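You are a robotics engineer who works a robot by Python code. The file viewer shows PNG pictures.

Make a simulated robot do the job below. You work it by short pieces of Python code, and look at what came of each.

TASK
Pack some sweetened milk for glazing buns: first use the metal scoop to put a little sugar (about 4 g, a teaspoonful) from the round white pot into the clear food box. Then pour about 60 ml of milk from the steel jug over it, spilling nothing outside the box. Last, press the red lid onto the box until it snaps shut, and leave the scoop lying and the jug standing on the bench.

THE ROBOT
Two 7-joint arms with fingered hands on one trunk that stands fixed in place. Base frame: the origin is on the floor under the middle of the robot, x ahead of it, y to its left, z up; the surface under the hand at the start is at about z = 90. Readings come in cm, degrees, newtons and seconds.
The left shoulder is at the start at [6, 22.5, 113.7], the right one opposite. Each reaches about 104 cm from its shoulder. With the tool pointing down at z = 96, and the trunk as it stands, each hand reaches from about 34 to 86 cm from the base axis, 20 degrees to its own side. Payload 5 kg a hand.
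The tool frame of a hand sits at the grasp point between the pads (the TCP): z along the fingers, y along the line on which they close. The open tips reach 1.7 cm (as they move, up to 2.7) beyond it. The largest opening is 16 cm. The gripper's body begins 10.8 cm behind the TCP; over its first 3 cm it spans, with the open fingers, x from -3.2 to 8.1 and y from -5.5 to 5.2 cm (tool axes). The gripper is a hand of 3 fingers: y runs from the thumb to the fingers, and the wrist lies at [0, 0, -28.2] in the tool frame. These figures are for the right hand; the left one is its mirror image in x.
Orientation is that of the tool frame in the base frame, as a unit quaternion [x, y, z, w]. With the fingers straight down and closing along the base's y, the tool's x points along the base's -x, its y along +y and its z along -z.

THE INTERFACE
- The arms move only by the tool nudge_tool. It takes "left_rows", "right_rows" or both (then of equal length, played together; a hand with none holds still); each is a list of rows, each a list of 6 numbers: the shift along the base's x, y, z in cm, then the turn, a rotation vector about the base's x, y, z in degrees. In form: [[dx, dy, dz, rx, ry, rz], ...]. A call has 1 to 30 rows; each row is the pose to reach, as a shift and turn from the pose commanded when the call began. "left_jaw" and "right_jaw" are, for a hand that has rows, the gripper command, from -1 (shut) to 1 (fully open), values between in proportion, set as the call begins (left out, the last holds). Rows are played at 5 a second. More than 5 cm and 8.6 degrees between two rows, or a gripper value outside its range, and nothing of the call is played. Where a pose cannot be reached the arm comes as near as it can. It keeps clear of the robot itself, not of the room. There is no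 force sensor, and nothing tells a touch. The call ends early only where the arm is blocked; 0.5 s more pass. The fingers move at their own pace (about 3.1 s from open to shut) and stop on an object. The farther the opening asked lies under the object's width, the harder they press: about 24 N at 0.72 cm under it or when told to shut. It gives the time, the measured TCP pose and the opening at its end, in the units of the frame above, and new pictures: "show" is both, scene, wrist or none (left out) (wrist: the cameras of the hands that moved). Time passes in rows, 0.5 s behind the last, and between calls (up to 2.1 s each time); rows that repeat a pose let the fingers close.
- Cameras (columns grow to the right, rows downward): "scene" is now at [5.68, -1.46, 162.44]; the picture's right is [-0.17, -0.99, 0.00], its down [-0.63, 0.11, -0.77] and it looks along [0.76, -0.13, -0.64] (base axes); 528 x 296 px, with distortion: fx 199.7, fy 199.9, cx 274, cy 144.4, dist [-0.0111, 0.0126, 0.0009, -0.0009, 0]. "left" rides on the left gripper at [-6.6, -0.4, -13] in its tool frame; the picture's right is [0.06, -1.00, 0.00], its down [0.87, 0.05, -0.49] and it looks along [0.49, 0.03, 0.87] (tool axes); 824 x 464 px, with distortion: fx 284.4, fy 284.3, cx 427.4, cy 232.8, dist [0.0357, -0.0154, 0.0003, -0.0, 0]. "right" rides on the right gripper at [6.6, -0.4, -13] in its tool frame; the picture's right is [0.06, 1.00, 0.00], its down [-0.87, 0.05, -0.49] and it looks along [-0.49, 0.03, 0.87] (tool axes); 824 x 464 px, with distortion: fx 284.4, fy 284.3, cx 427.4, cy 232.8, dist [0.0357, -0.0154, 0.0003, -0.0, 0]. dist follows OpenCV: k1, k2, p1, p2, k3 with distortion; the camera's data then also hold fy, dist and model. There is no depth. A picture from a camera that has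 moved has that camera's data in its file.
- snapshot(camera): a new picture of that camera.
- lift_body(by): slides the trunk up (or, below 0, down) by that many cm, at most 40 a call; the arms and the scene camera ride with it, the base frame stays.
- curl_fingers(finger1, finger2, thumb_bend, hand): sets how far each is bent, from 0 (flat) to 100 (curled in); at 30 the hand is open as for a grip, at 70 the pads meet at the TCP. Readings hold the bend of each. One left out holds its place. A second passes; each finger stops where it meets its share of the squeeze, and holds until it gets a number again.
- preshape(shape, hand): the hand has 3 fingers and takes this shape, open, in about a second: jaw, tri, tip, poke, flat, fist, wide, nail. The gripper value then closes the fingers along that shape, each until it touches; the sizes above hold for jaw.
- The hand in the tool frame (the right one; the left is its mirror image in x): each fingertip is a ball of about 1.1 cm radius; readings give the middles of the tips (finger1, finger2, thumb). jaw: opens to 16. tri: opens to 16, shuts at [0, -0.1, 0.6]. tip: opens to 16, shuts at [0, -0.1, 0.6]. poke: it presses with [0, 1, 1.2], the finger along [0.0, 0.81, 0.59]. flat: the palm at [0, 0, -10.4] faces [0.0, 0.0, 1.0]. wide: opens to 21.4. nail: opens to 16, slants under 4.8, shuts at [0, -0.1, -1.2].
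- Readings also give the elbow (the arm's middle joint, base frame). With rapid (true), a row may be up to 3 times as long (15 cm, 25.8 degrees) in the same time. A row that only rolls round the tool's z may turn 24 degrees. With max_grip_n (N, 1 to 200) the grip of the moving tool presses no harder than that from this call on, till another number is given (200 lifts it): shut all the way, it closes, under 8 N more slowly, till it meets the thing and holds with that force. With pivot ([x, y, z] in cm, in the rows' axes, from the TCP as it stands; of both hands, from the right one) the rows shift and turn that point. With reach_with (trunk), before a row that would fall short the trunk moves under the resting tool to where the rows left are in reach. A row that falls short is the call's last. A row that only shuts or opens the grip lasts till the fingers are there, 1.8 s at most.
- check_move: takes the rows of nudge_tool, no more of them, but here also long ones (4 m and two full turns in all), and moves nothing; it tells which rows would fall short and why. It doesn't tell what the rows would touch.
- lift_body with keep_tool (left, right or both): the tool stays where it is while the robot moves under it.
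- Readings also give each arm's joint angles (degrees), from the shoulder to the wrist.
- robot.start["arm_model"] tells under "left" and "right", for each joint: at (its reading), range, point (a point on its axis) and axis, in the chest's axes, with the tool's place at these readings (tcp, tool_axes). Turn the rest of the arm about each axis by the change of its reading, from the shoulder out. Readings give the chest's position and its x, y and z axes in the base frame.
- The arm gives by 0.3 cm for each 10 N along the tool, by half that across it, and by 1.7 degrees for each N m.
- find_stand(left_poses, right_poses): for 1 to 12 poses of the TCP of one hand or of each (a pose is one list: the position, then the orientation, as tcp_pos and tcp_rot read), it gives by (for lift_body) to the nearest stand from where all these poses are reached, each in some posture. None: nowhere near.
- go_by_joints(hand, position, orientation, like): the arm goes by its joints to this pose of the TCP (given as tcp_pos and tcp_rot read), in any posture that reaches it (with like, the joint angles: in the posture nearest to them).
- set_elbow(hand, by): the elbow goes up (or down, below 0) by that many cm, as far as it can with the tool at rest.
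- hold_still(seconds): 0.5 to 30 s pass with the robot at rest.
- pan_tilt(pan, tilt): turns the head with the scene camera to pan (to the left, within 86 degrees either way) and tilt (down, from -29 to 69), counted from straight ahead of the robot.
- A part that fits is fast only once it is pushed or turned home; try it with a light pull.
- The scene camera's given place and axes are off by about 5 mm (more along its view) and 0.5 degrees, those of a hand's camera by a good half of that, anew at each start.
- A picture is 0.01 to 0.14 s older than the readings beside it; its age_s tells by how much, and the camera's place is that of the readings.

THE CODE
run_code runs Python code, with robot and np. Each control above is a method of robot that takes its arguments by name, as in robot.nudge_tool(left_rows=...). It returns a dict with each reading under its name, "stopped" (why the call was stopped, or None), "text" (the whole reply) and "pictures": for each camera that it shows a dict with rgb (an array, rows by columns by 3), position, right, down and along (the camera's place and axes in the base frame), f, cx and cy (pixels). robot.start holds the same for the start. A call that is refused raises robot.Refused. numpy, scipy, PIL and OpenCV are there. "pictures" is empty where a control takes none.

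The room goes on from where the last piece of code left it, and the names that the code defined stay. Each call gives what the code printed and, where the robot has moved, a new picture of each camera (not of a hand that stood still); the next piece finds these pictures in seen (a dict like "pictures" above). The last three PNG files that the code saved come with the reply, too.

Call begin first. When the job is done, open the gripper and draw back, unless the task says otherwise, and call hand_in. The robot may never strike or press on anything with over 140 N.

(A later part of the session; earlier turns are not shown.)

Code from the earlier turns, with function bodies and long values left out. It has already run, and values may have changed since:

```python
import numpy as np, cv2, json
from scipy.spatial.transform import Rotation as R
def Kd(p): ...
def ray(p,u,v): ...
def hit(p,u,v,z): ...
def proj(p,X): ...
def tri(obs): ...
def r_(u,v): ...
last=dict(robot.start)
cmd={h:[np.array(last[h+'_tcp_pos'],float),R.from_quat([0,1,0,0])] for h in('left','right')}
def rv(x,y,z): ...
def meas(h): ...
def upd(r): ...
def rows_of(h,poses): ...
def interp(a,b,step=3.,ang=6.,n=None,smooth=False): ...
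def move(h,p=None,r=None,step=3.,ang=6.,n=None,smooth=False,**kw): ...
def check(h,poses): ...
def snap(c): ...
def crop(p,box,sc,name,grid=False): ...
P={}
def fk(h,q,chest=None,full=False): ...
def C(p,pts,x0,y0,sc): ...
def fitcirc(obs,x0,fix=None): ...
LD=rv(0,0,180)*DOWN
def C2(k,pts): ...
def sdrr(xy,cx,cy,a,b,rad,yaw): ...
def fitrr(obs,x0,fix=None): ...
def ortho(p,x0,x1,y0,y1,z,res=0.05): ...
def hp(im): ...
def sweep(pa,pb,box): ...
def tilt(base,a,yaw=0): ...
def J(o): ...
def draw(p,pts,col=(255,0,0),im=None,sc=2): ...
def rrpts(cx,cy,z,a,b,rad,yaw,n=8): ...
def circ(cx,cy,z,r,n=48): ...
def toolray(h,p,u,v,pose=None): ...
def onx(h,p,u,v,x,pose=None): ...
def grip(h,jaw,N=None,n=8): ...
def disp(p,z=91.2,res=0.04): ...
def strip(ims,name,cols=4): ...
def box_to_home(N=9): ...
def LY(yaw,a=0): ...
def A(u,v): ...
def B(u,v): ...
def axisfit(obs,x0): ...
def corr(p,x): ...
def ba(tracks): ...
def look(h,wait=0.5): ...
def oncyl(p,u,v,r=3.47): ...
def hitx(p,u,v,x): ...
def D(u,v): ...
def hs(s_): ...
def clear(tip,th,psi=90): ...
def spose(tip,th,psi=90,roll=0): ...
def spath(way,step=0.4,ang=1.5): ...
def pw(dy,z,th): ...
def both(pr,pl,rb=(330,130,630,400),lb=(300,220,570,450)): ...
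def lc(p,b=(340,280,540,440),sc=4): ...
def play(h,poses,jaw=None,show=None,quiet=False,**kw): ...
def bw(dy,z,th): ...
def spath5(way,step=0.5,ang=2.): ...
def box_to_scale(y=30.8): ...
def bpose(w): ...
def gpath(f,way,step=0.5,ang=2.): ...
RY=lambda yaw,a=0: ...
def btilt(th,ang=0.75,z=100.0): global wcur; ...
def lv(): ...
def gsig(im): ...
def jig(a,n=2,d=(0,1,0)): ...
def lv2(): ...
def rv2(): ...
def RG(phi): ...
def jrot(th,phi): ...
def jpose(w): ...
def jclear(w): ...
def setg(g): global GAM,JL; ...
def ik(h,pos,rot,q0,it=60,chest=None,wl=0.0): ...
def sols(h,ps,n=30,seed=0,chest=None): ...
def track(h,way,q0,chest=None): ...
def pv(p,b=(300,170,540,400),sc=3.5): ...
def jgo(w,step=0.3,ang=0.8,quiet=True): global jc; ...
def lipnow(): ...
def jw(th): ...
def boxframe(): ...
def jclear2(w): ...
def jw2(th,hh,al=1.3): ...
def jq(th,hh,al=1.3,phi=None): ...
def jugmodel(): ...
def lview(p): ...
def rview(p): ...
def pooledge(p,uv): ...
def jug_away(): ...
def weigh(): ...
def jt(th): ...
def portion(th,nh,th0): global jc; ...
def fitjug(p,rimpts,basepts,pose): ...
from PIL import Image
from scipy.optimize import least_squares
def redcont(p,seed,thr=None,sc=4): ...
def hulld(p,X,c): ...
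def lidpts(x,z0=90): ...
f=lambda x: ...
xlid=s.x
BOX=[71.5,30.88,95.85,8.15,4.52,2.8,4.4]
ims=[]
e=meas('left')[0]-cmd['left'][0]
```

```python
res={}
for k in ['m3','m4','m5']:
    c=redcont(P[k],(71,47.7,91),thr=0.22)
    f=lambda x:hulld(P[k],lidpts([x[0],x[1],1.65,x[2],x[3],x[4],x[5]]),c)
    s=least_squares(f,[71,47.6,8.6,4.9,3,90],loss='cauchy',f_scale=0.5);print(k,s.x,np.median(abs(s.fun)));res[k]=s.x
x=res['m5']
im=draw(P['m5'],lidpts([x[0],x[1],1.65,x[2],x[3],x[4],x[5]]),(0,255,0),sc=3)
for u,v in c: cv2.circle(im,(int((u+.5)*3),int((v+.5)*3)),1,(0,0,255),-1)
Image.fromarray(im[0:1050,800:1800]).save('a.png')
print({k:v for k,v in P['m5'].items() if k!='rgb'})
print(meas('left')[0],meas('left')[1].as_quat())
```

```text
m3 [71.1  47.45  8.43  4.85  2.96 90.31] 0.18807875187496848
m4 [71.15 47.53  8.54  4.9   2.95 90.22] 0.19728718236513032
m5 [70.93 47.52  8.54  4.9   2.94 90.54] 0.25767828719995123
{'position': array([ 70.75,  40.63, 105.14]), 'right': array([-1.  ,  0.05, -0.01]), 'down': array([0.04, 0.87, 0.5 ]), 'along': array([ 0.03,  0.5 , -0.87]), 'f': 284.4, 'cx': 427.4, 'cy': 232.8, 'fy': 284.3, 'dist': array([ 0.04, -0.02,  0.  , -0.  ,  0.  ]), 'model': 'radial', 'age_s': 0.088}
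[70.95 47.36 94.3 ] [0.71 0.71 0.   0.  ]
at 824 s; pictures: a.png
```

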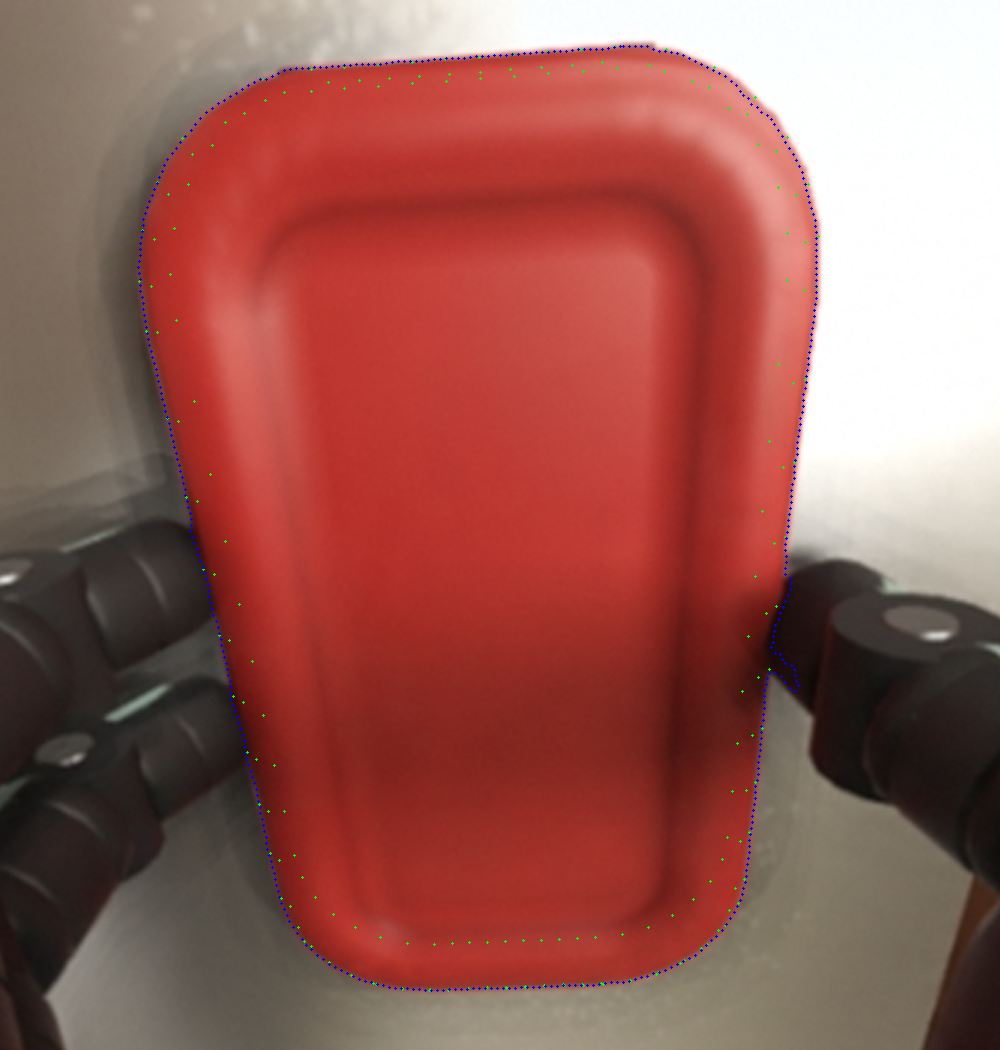

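```python
move('left',(71,46,103),LY(90.5),smooth=True)
print(RG(0).as_matrix(),meas('right')[0],last['right_joint angles'],last['right_elbow'],last['left_elbow'])
def path(h,wps,step=3,ang=6):
    out=[];c=tuple(cmd[h])
    for p,r in wps:
        out+=interp(c,(np.array(p,float),r),step,ang,None,False);c=(np.array(p,float),r)
    return out
wps=[((56,-20,116),RG(20)),((52,5,104),RG(35)),((53,22,93),RG(35))]
ps=path('right',wps,4,7);print(len(ps))
check('right',ps);
```

```text
left t 825.1 pos [ 70.89  45.94 103.05] err [-0.11 -0.06  0.05] roterr [ 0.24 -0.24 -0.18] open 9.09 J [38.3, 56.8, 54.8, 57.9, -96.1, 103.3, -24.1]
[[ 0.31 -0.    0.95]
 [-0.   -1.    0.  ]
 [ 0.95 -0.   -0.31]] [ 65.95 -31.91 118.04] [18.7, 13.0, 8.5, 137.0, 8.3, -50.2, 82.6] [18.26, -38.81, 154.52] [35.19, 47.21, 132.38]
18
right hand would fall short: row 3, 4, 5, 6, 7, 8, 9, 10, 11, 12, 13, 14, 15, 16, 17, 18 (row 3: joint 4 at its end (1 is at the shoulder); short by 2.0 cm and 2.0 degrees; another posture of the arm reaches the last pose; with reach_with the robot looks for a place from which the rows are in reach)
right fingertips at the last pose, as now bent (base frame): [[59.1, 15.2, 94.2], [58.3, 14.7, 91.4], [48.2, 29.7, 92.8]]
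at 825 s; pictures: scene, left
```

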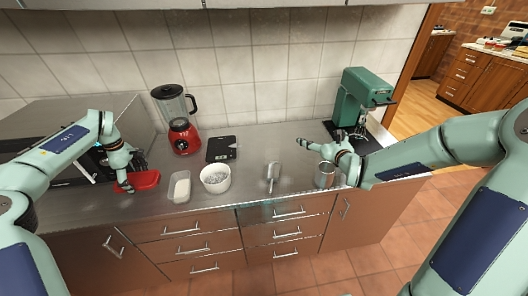

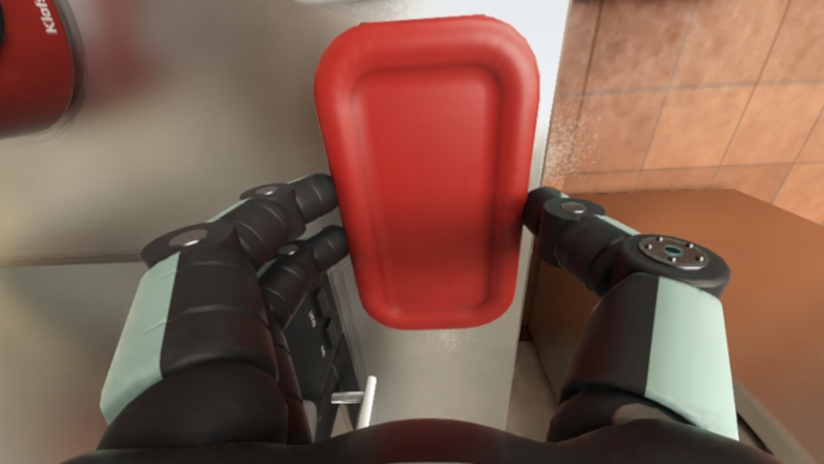

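```python
RH=lambda phi,a=90: rv(0,0,phi)*rv(0,-a,0)*LD
for wps in [[((67,-12,113),RG(15)),((60,8,106),RG(35)),((52,20,100),RH(38,80)),((52,21,91),RH(38,88))],
            [((67,-12,113),RG(15)),((62,8,108),RG(25)),((54,24,102),RH(25,80)),((53,27,91),RH(20,88))]]:
    ps=path('right',wps,4,7);print(len(ps))
    check('right',ps);
```

```text
19
every row is in reach
right fingertips at the last pose, as now bent (base frame): [[58.1, 14.3, 92.5], [58.0, 14.3, 89.5], [46.8, 28.5, 91.0]]
20
every row is in reach
right fingertips at the last pose, as now bent (base frame): [[56.7, 18.7, 92.5], [56.6, 18.8, 89.5], [50.4, 35.7, 91.0]]
at 825 s; pictures: scene
```

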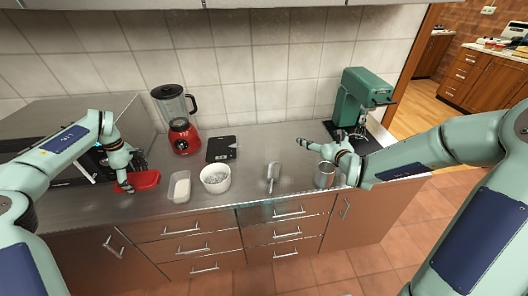

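```python
play('right',path('right',[((67,-12,113),RG(15)),((62,8,108),RG(25)),((53,24,102),RH(25,80))],2.5,5),jaw=J(13))
print(meas('left')[0],last['right_elbow'])
move('right',(53,27,91.5),RH(20,88),step=2,smooth=True)
print(meas('left')[0],last['right_elbow'])
move('left',(71,38,103),LY(45),smooth=True,step=2,ang=5,quiet=True)
move('left',(71.5,30.88,101),LY(4.2),smooth=True,step=2,ang=5)
P['n1']=look('left');P['r1']=snap('right')
Image.fromarray(P['r1']['rgb']).resize((1648,928),Image.LANCZOS).save('a.png')
```

```text
right t 830.7 pos [ 53.23  24.11 101.89] err [ 0.23  0.11 -0.11] roterr [ 0.16 -0.16 -0.17] open 12.69 J [-27.5, 73.6, 24.9, 122.7, 58.0, -114.5, 90.6]
[ 70.94  45.97 103.06] [40.36, -6.84, 134.09]
right t 833.1 pos [52.95 27.15 91.4 ] err [-0.05  0.15 -0.1 ] roterr [ 0.03 -0.02  0.04] open 12.69 J [-30.3, 95.1, 20.8, 104.3, 61.4, -132.5, 103.5]
[ 70.93  45.98 103.05] [39.49, -0.0, 120.3]
left t 839.0 pos [ 71.59  30.97 100.93] err [ 0.09  0.09 -0.07] roterr [-0.12  0.11 -0.19] open 9.09 J [30.5, 58.9, 55.0, 69.0, -95.7, 99.0, -90.4]
at 840 s; pictures: scene, right, left, a.png
```

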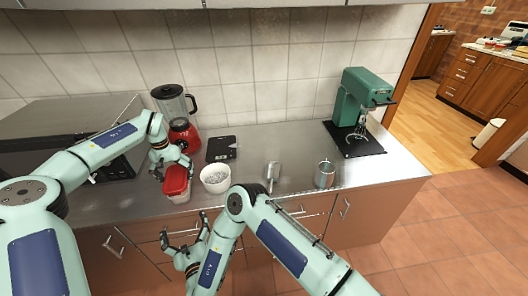

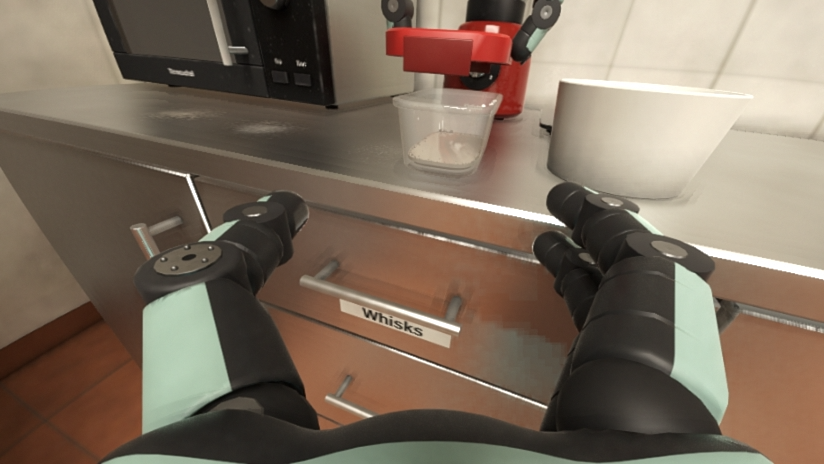

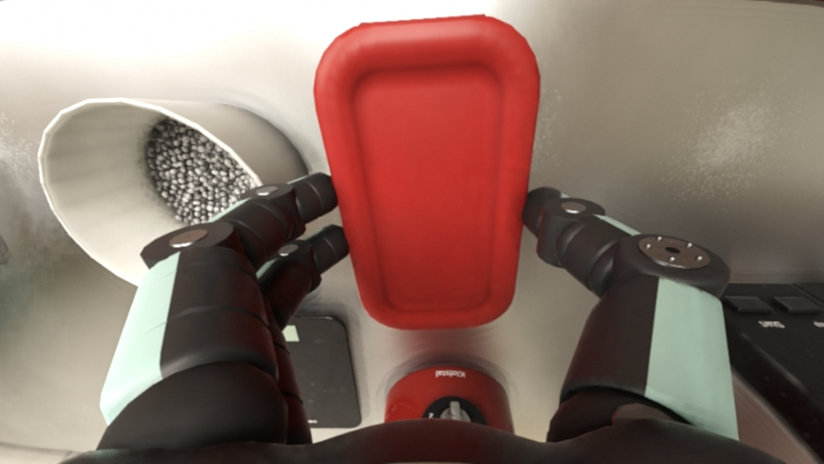

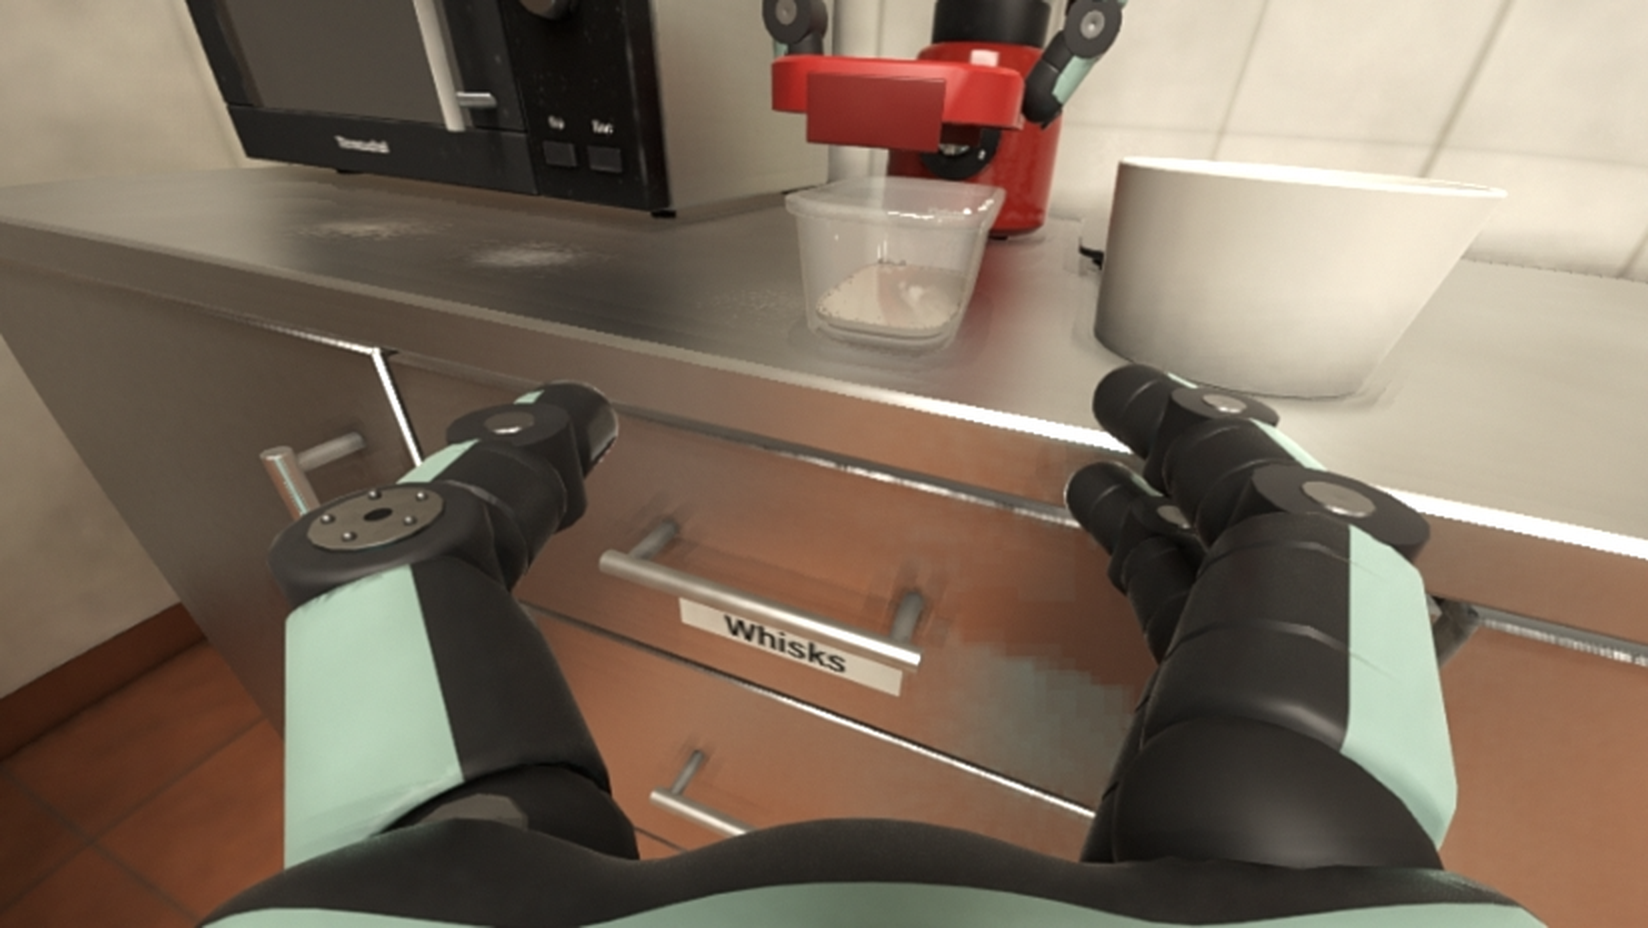

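```python
def servo(h,p,r,it=2,**kw):
    p=np.array(p,float)
    move(h,p+ (cmd[h][0]-meas(h)[0]),(cmd[h][1]*meas(h)[1].inv())*r,step=0.7,quiet=True,**kw)
    for i in range(it):
        m,q=meas(h);e=p-m;er=r*q.inv()
        if np.linalg.norm(e)<0.07 and np.degrees(er.magnitude())<0.25: break
        play(h,[(cmd[h][0]+e*0.8,R.from_rotvec(er.as_rotvec()*0.8)*cmd[h][1])]*2,quiet=True)
    m,q=meas(h);print('pos',m,'err',m-p,np.degrees((q*r.inv()).as_rotvec()))
from scipy.spatial.transform import Rotation as R
LR=rv(-0.22,-0.25,0)*LY(4.2)
servo('left',(71.47,30.88,98.1),LR)
P['r2']=look('right') if 'xr' in globals() else snap('right')
P['n2']=look('left',0)
p=P['r2']
im=draw(p,rrpts(*BOX),(0,255,0),sc=8)
im=draw(p,rrpts(71.47,30.88,96.26,8.54,4.9,2.95,4.4),(0,0,255),im=im,sc=8)
Image.fromarray(im[300:1500,2900:4400]).save('a.png')
```

```text
pos [71.44 30.88 98.07] err [-0.03  0.   -0.03] [-0.11 -0.22 -0.07]
at 843 s; pictures: scene, left, a.png
```

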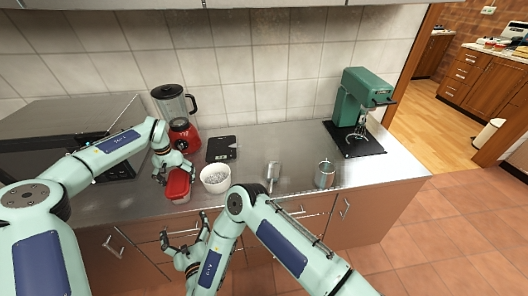

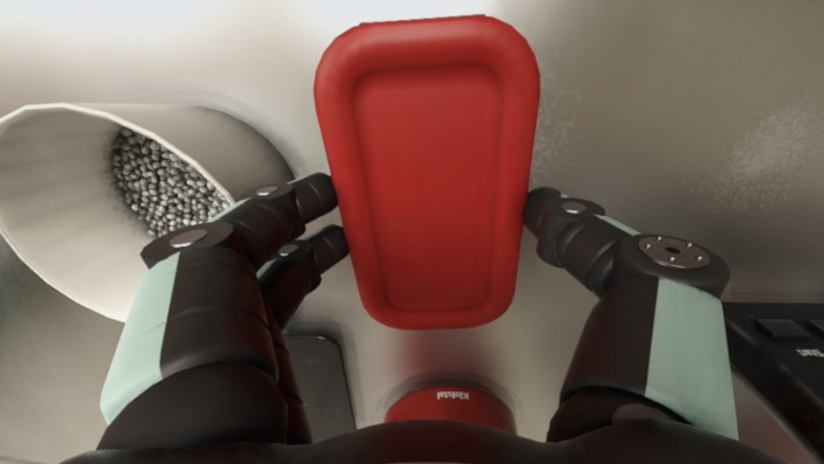

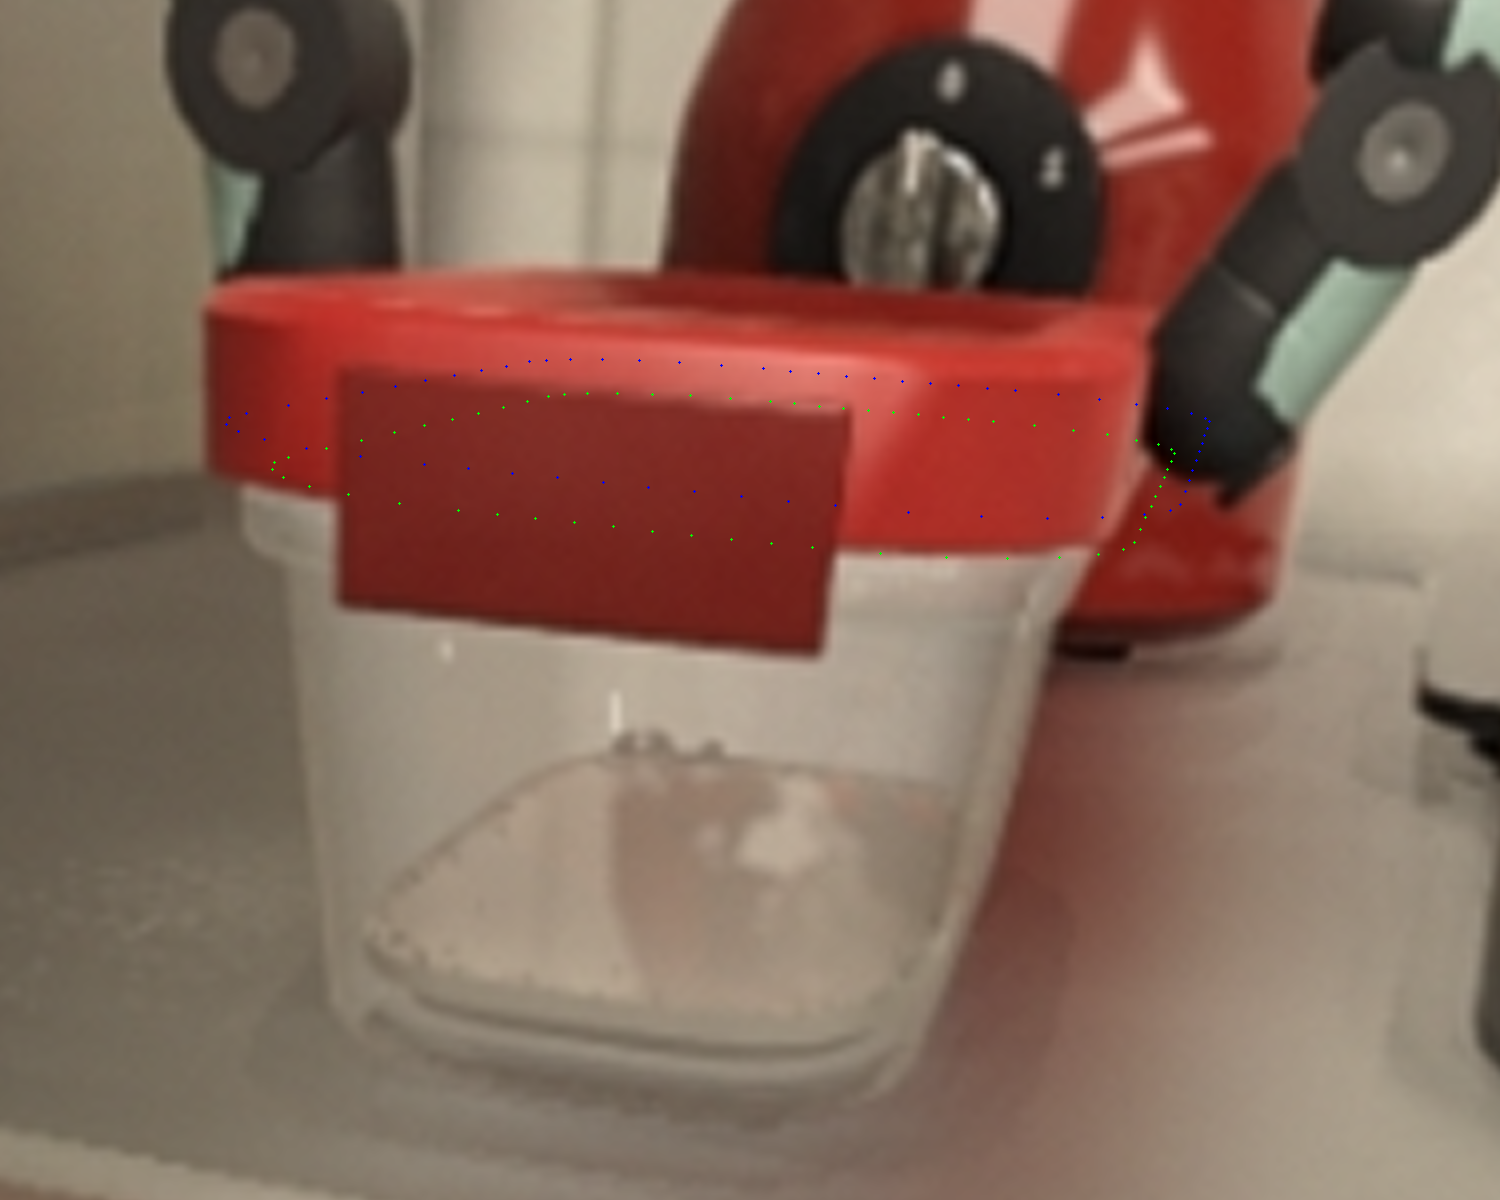

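```python
def rcrop(p,sc=5): 
    return cv2.resize(p['rgb'][55:180,372:540],None,fx=sc,fy=sc,interpolation=cv2.INTER_CUBIC)
def lidin(p):
    c=redcont(p,meas('left')[0]-[0,0,0.5],thr=0.25);return np.round([c[:,0].min(),c[:,0].max(),c[:,1].min(),c[:,1].max()],1)
ims=[rcrop(P['r2'],3.5)];print(lidin(P['n2']))
for i in range(5):
    move('left',cmd['left'][0]-[0,0,0.25],n=2,quiet=True)
    pl=look('left');pr=snap('right');m,q=meas('left')
    print(cmd['left'][0][2],m,np.degrees((q*LR.inv()).as_rotvec()),last['left_opening'],lidin(pl),last['left_fingertips'])
    ims.append(rcrop(pr,3.5))
    if m[2]-cmd['left'][0][2]>0.3: break
while len(ims)<6: ims.append(ims[0]*0)
Image.fromarray(np.vstack([np.hstack(ims[:3]),np.hstack(ims[3:])])).save('a.png')
```

```text
[313.4 539.1  14.9 329.9]
97.84799999999997 [71.49 30.87 97.81] [-0.11 -0.22 -0.07] 9.09 [313.1 539.6  14.4 329.6] [[-1.49, 5.44, 0.56], [1.58, 5.54, 0.62], [0.03, -6.04, 0.43]]
97.59799999999997 [71.48 30.91 97.53] [-0.11 -0.22 -0.07] 9.11 [312.6 539.9  14.1 328.6] [[-1.49, 5.44, 0.56], [1.58, 5.54, 0.62], [0.03, -6.04, 0.43]]
97.34799999999997 [71.37 30.87 97.25] [-0.11 -0.22 -0.07] 9.11 [313.4 539.6  14.6 329.4] [[-1.49, 5.44, 0.56], [1.58, 5.54, 0.62], [0.03, -6.04, 0.43]]
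97.09799999999997 [71.54 30.96 97.03] [-0.11 -0.22 -0.07] 9.11 [312.6 539.6  14.1 328.9] [[-1.49, 5.44, 0.56], [1.58, 5.54, 0.62], [0.03, -6.04, 0.43]]
96.84799999999997 [71.36 30.84 96.79] [ 0.01 -0.22 -0.19] 9.11 [313.1 539.6  14.1 330.1] [[-1.49, 5.44, 0.56], [1.58, 5.54, 0.62], [0.03, -6.04, 0.43]]
at 850 s; pictures: scene, left, a.png
```

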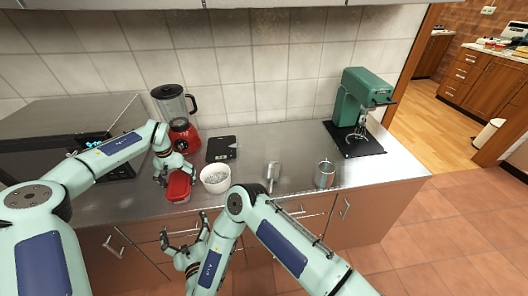

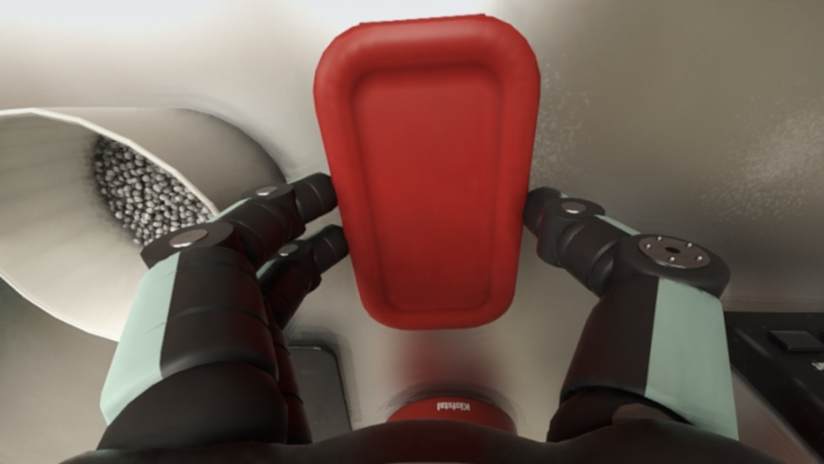

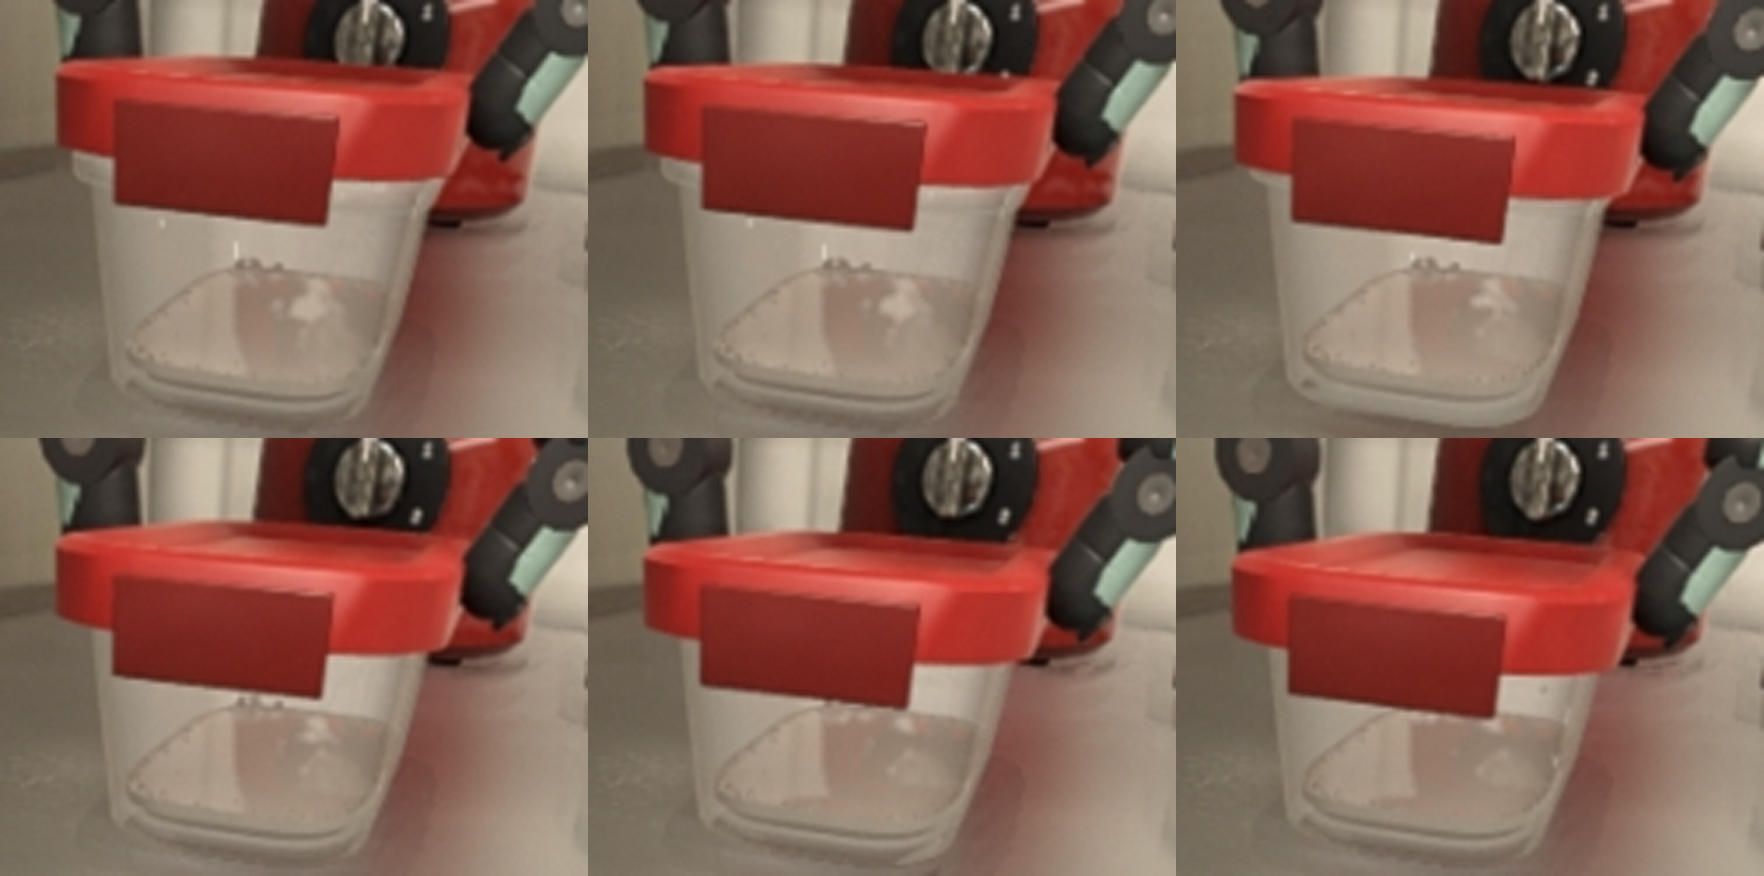

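```python
ims=[]
for i in range(6):
    move('left',cmd['left'][0]-[0,0,0.15],n=2,quiet=True)
    pl=look('left');pr=snap('right');m,q=meas('left')
    print(round(cmd['left'][0][2],2),m,np.degrees((q*LR.inv()).as_rotvec()),last['left_opening'],lidin(pl),last['left_fingertips'])
    ims.append(rcrop(pr,3.5))
    if m[2]-cmd['left'][0][2]>0.2: break
while len(ims)<6: ims.append(ims[0]*0)
Image.fromarray(np.vstack([np.hstack(ims[:3]),np.hstack(ims[3:])])).save('a.png')
```

```text
96.7 [71.41 30.84 96.76] [-0.    0.01  0.04] 9.11 [312.6 539.9  13.4 330.4] [[-1.49, 5.44, 0.56], [1.58, 5.54, 0.62], [0.03, -6.04, 0.43]]
96.55 [71.4  30.88 96.74] [-0.01  0.24  0.04] 9.11 [312.9 539.9  14.1 331.4] [[-1.49, 5.44, 0.56], [1.58, 5.54, 0.62], [0.03, -6.04, 0.43]]
96.4 [71.41 30.88 96.7 ] [0.11 0.02 0.04] 9.11 [312.4 540.4  14.1 331.6] [[-1.49, 5.44, 0.56], [1.58, 5.54, 0.62], [0.03, -6.04, 0.43]]
at 853 s; pictures: scene, a.png
```

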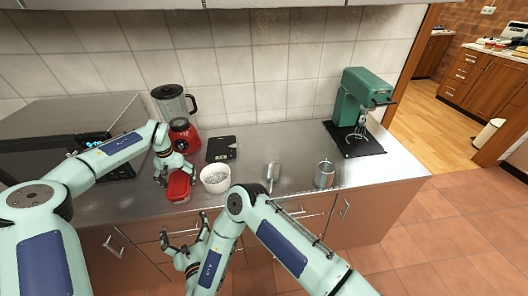

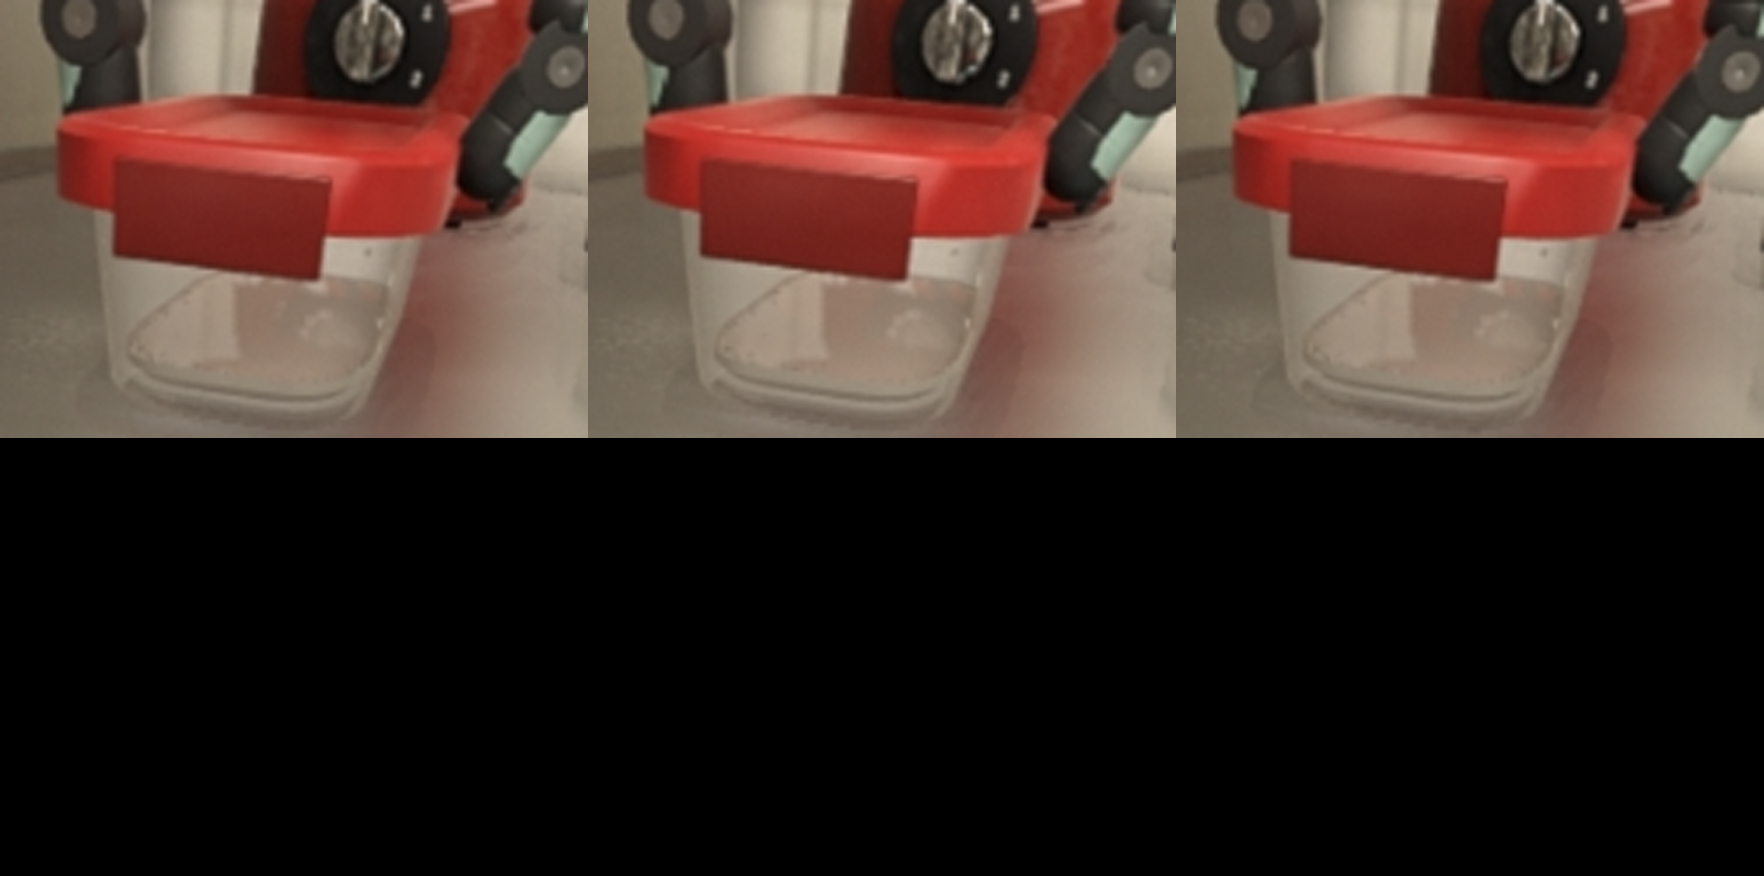

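```python
move('left',cmd['left'][0]+[0,0,0.35],n=2,quiet=True)
grip('left',J(11.8),n=7)
move('left',cmd['left'][0]+[0,0,5],step=1.2,quiet=True)
P['o1']=look('left');P['r3']=snap('right')
grip('left',-1,24,n=14)
servo('left',(71.47,30.88,99.0),LY(4.3))
off=cmd['left'][0]-meas('left')[0]
ims=[rcrop(P['r3'],3.5)]
for i in range(8):
    move('left',cmd['left'][0]-[0,0,0.25],n=2,quiet=True)
    m,q=meas('left');d=m[2]+off[2]-cmd['left'][0][2]
    print(round(cmd['left'][0][2],2),m,round(d,2),last['left_fingertips'])
    if d>0.25: break
ims.append(rcrop(snap('right'),3.5))
Image.fromarray(np.hstack(ims)).save('a.png')
```

```text
left t 856.5 pos [71.45 30.89 96.69] err [-0.06  0.05 -0.06] roterr [-0.18  0.   -0.14] open 11.47 J [31.9, 62.2, 54.8, 70.5, -97.3, 95.3, -87.1]
[[-1.52, 6.91, 0.63], [1.51, 6.88, 0.72], [-0.08, -7.1, 0.51]] [41.0, 41.0, 42.0]
left t 865.6 pos [ 71.44  30.96 101.57] err [-0.07  0.12 -0.18] roterr [-0.18  0.   -0.14] open 0.01 J [30.0, 58.1, 54.2, 69.0, -94.6, 98.8, -90.3]
[[-1.5, 0.32, 0.53], [1.52, 0.31, 0.42], [-0.01, -0.6, 0.23]] [73.0, 73.0, 73.0]
pos [71.48 30.9  98.94] err [ 0.01  0.02 -0.06] [-0.   -0.   -0.06]
98.86 [71.47 30.91 98.83] 0.14 [[-1.5, 0.32, 0.53], [1.52, 0.31, 0.42], [-0.01, -0.6, 0.23]]
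98.61 [71.43 30.88 98.71] 0.27 [[-1.5, 0.32, 0.53], [1.52, 0.31, 0.42], [-0.01, -0.6, 0.23]]
at 869 s; pictures: scene, left, a.png
```

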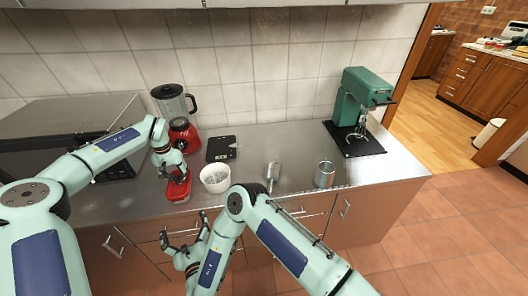

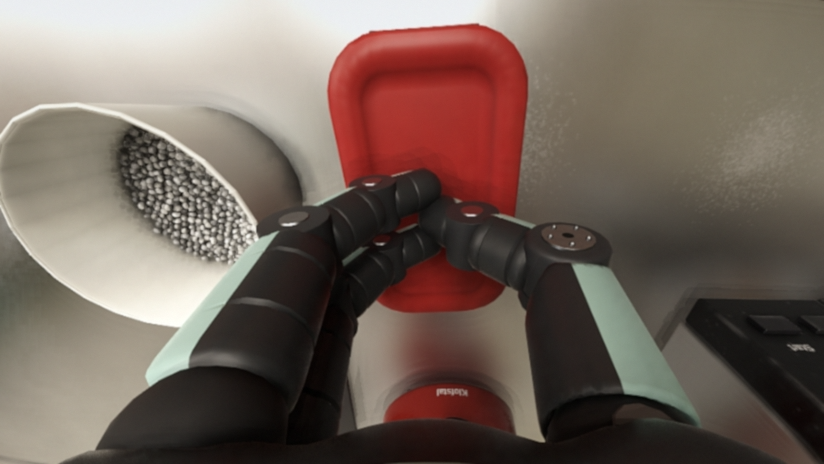

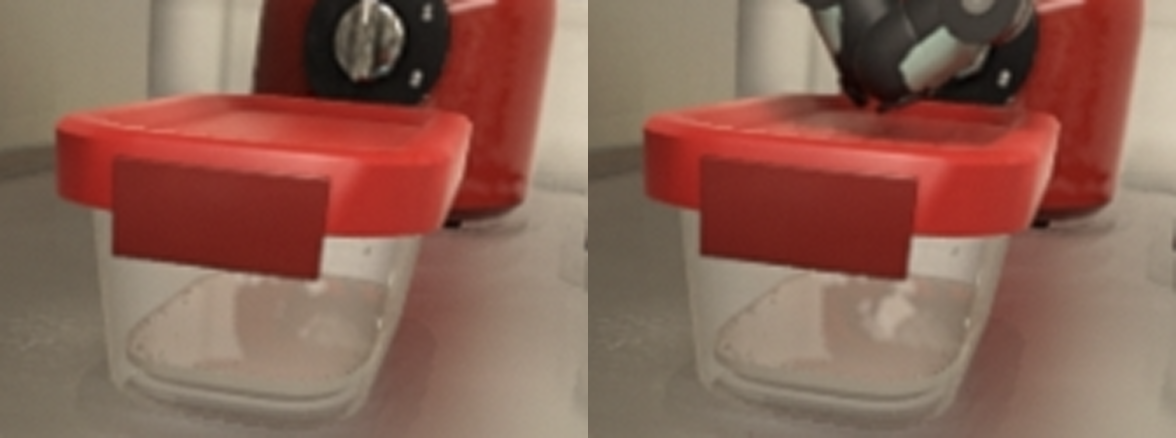

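```python
def edge(p,u0,u1,v0,v1):
    a=p['rgb'][v0:v1,u0:u1].astype(float);s=((a[...,0]-a[...,1])/(a[...,0]+a[...,1]+30)).mean(1)
    s=(s-s[-2:].mean())/(s[:2].mean()-s[-2:].mean());return round(v0+s.sum(),2)
def lidh(p): return edge(p,410,455,124,142),edge(p,470,484,117,130),edge(p,392,398,108,122)
print(lidh(P['r3']))
ims=[]
for i in range(12):
    move('left',cmd['left'][0]-[0,0,0.25],n=2,quiet=True)
    m,q=meas('left');d=m[2]-cmd['left'][0][2];pr=snap('right')
    print(round(cmd['left'][0][2],2),m,round(d,2),lidh(pr),np.array(last['left_fingertips'])[:,1:].ravel())
    if d>1.2: break
Image.fromarray(np.hstack([rcrop(P['r3']),rcrop(pr)])).save('a.png')
```

```text
(np.float64(130.91), np.float64(122.59), np.float64(113.31))
98.36 [71.34 30.88 98.18] -0.18 (np.float64(130.92), np.float64(122.51), np.float64(113.3)) [ 0.32  0.53  0.31  0.42 -0.6   0.23]
98.11 [71.37 30.77 98.02] -0.09 (np.float64(130.96), np.float64(122.55), np.float64(113.32)) [ 0.32  0.53  0.31  0.42 -0.6   0.23]
97.86 [71.39 30.76 97.98] 0.12 (np.float64(131.13), np.float64(122.74), np.float64(113.52)) [ 0.35  0.39  0.31  0.42 -0.6   0.23]
97.61 [71.39 30.75 97.98] 0.37 (np.float64(131.12), np.float64(122.69), np.float64(113.45)) [ 0.35  0.39  0.31  0.42 -0.6   0.23]
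97.36 [71.39 30.75 97.97] 0.61 (np.float64(131.3), np.float64(122.95), np.float64(113.63)) [ 0.35  0.39  0.31  0.42 -0.6   0.23]
left t 872.4 pos [71.37 30.84 98.07] err [-0.09  0.01  0.96] roterr [-0.29 -0.12 -0.36] open 0.01 J [31.2, 60.7, 54.1, 70.3, -95.9, 95.6, -87.7]
97.11 [71.37 30.84 98.07] 0.96 (np.float64(131.55), np.float64(123.21), np.float64(114.03)) [ 0.35  0.39  0.31  0.42 -0.6   0.23]
left t 873.0 pos [71.37 30.83 98.06] err [-0.09  0.    1.2 ] roterr [-0.18 -0.23 -0.36] open 0.01 J [31.2, 60.8, 54.1, 70.3, -95.9, 95.5, -87.6]
96.86 [71.37 30.83 98.06] 1.2 (np.float64(131.79), np.float64(123.54), np.float64(114.22)) [ 0.35  0.39  0.32  0.38 -0.6   0.23]
at 873 s; pictures: scene, left, a.png
```

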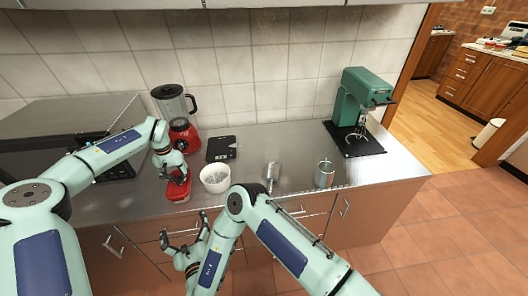

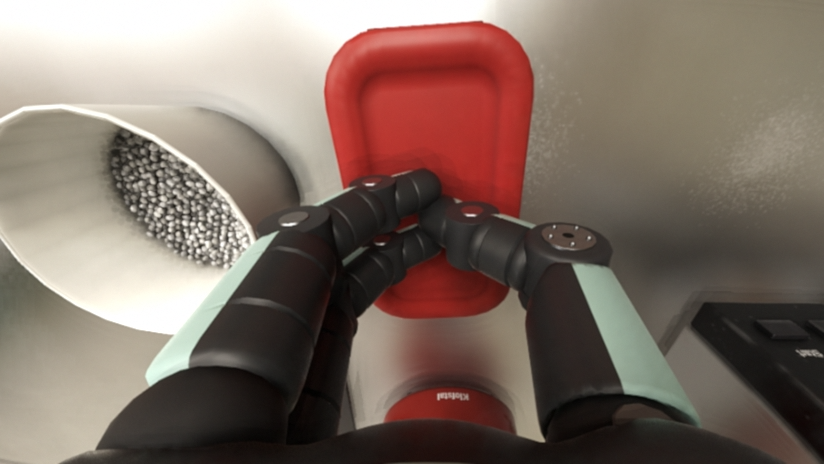

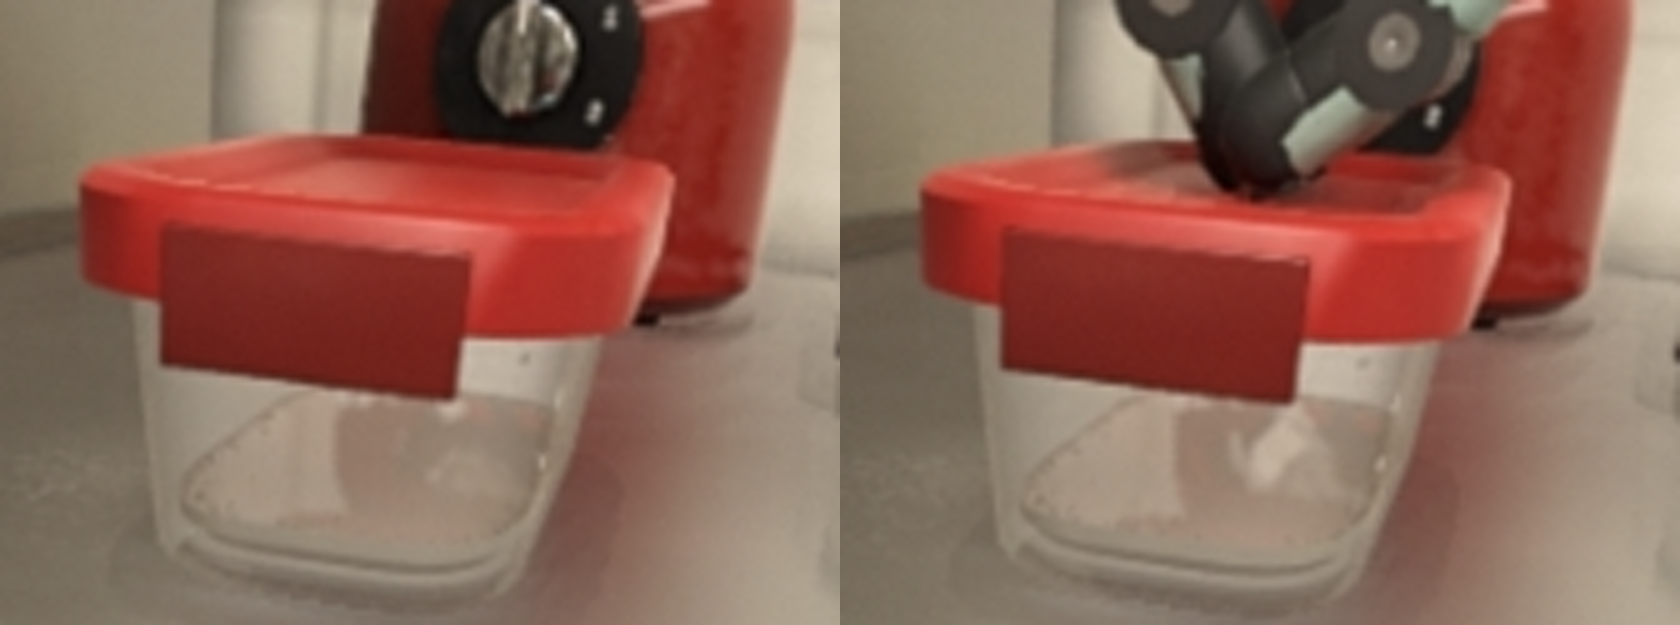

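```python
def lidh2(p): return [float(x) for x in lidh(p)]+[float(edge(p,505,520,116,130))]
for i in range(4):
    play('left',[(cmd['left'][0]-[0,0,0.25],cmd['left'][1])]*3,quiet=True)
    m,q=meas('left');d=m[2]-cmd['left'][0][2];pr=snap('right')
    print(round(cmd['left'][0][2],2),m,round(d,2),lidh2(pr),np.array(last['left_fingertips'])[:,1:].ravel(),pr['position'])
    if d>2.2: break
P['r4']=pr
Image.fromarray(np.hstack([rcrop(P['r3']),rcrop(pr)])).save('a.png');print(lidh2(P['r3']))
```

```text
left t 873.7 pos [71.37 30.83 98.06] err [-0.09  0.    1.45] roterr [-0.18 -0.23 -0.36] open 0.01 J [31.1, 60.8, 54.0, 70.2, -95.8, 95.4, -87.6]
96.61 [71.37 30.83 98.06] 1.45 [131.95, 123.67, 114.3, 118.58] [ 0.35  0.39  0.32  0.38 -0.6   0.23] [40.6  23.13 98.62]
left t 874.4 pos [71.38 30.82 98.05] err [-0.08 -0.01  1.69] roterr [ 0.06 -0.33 -0.25] open 0.01 J [31.1, 60.8, 53.9, 70.2, -95.8, 95.4, -87.6]
96.36 [71.38 30.82 98.05] 1.69 [132.23, 123.95, 114.64, 118.6] [ 0.35  0.39  0.32  0.38 -0.6   0.23] [40.58 23.12 98.65]
left t 875.1 pos [71.38 30.81 98.04] err [-0.08 -0.02  1.93] roterr [ 0.06 -0.33 -0.25] open 0.01 J [31.0, 60.8, 53.8, 70.2, -95.8, 95.3, -87.5]
96.11 [71.38 30.81 98.04] 1.93 [132.38, 124.17, 114.81, 118.67] [ 0.35  0.39  0.19  0.41 -0.6   0.23] [40.55 23.13 98.65]
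left t 875.8 pos [71.38 30.79 98.02] err [-0.08 -0.04  2.16] roterr [ 0.17 -0.33 -0.25] open 0.01 J [31.0, 60.8, 53.7, 70.2, -95.8, 95.3, -87.5]
95.86 [71.38 30.79 98.02] 2.16 [132.64, 124.49, 115.08, 118.78] [ 0.17  0.38  0.19  0.41 -0.6   0.23] [40.52 23.13 98.66]
[130.91, 122.59, 113.31, 118.74]
at 876 s; pictures: scene, a.png
```

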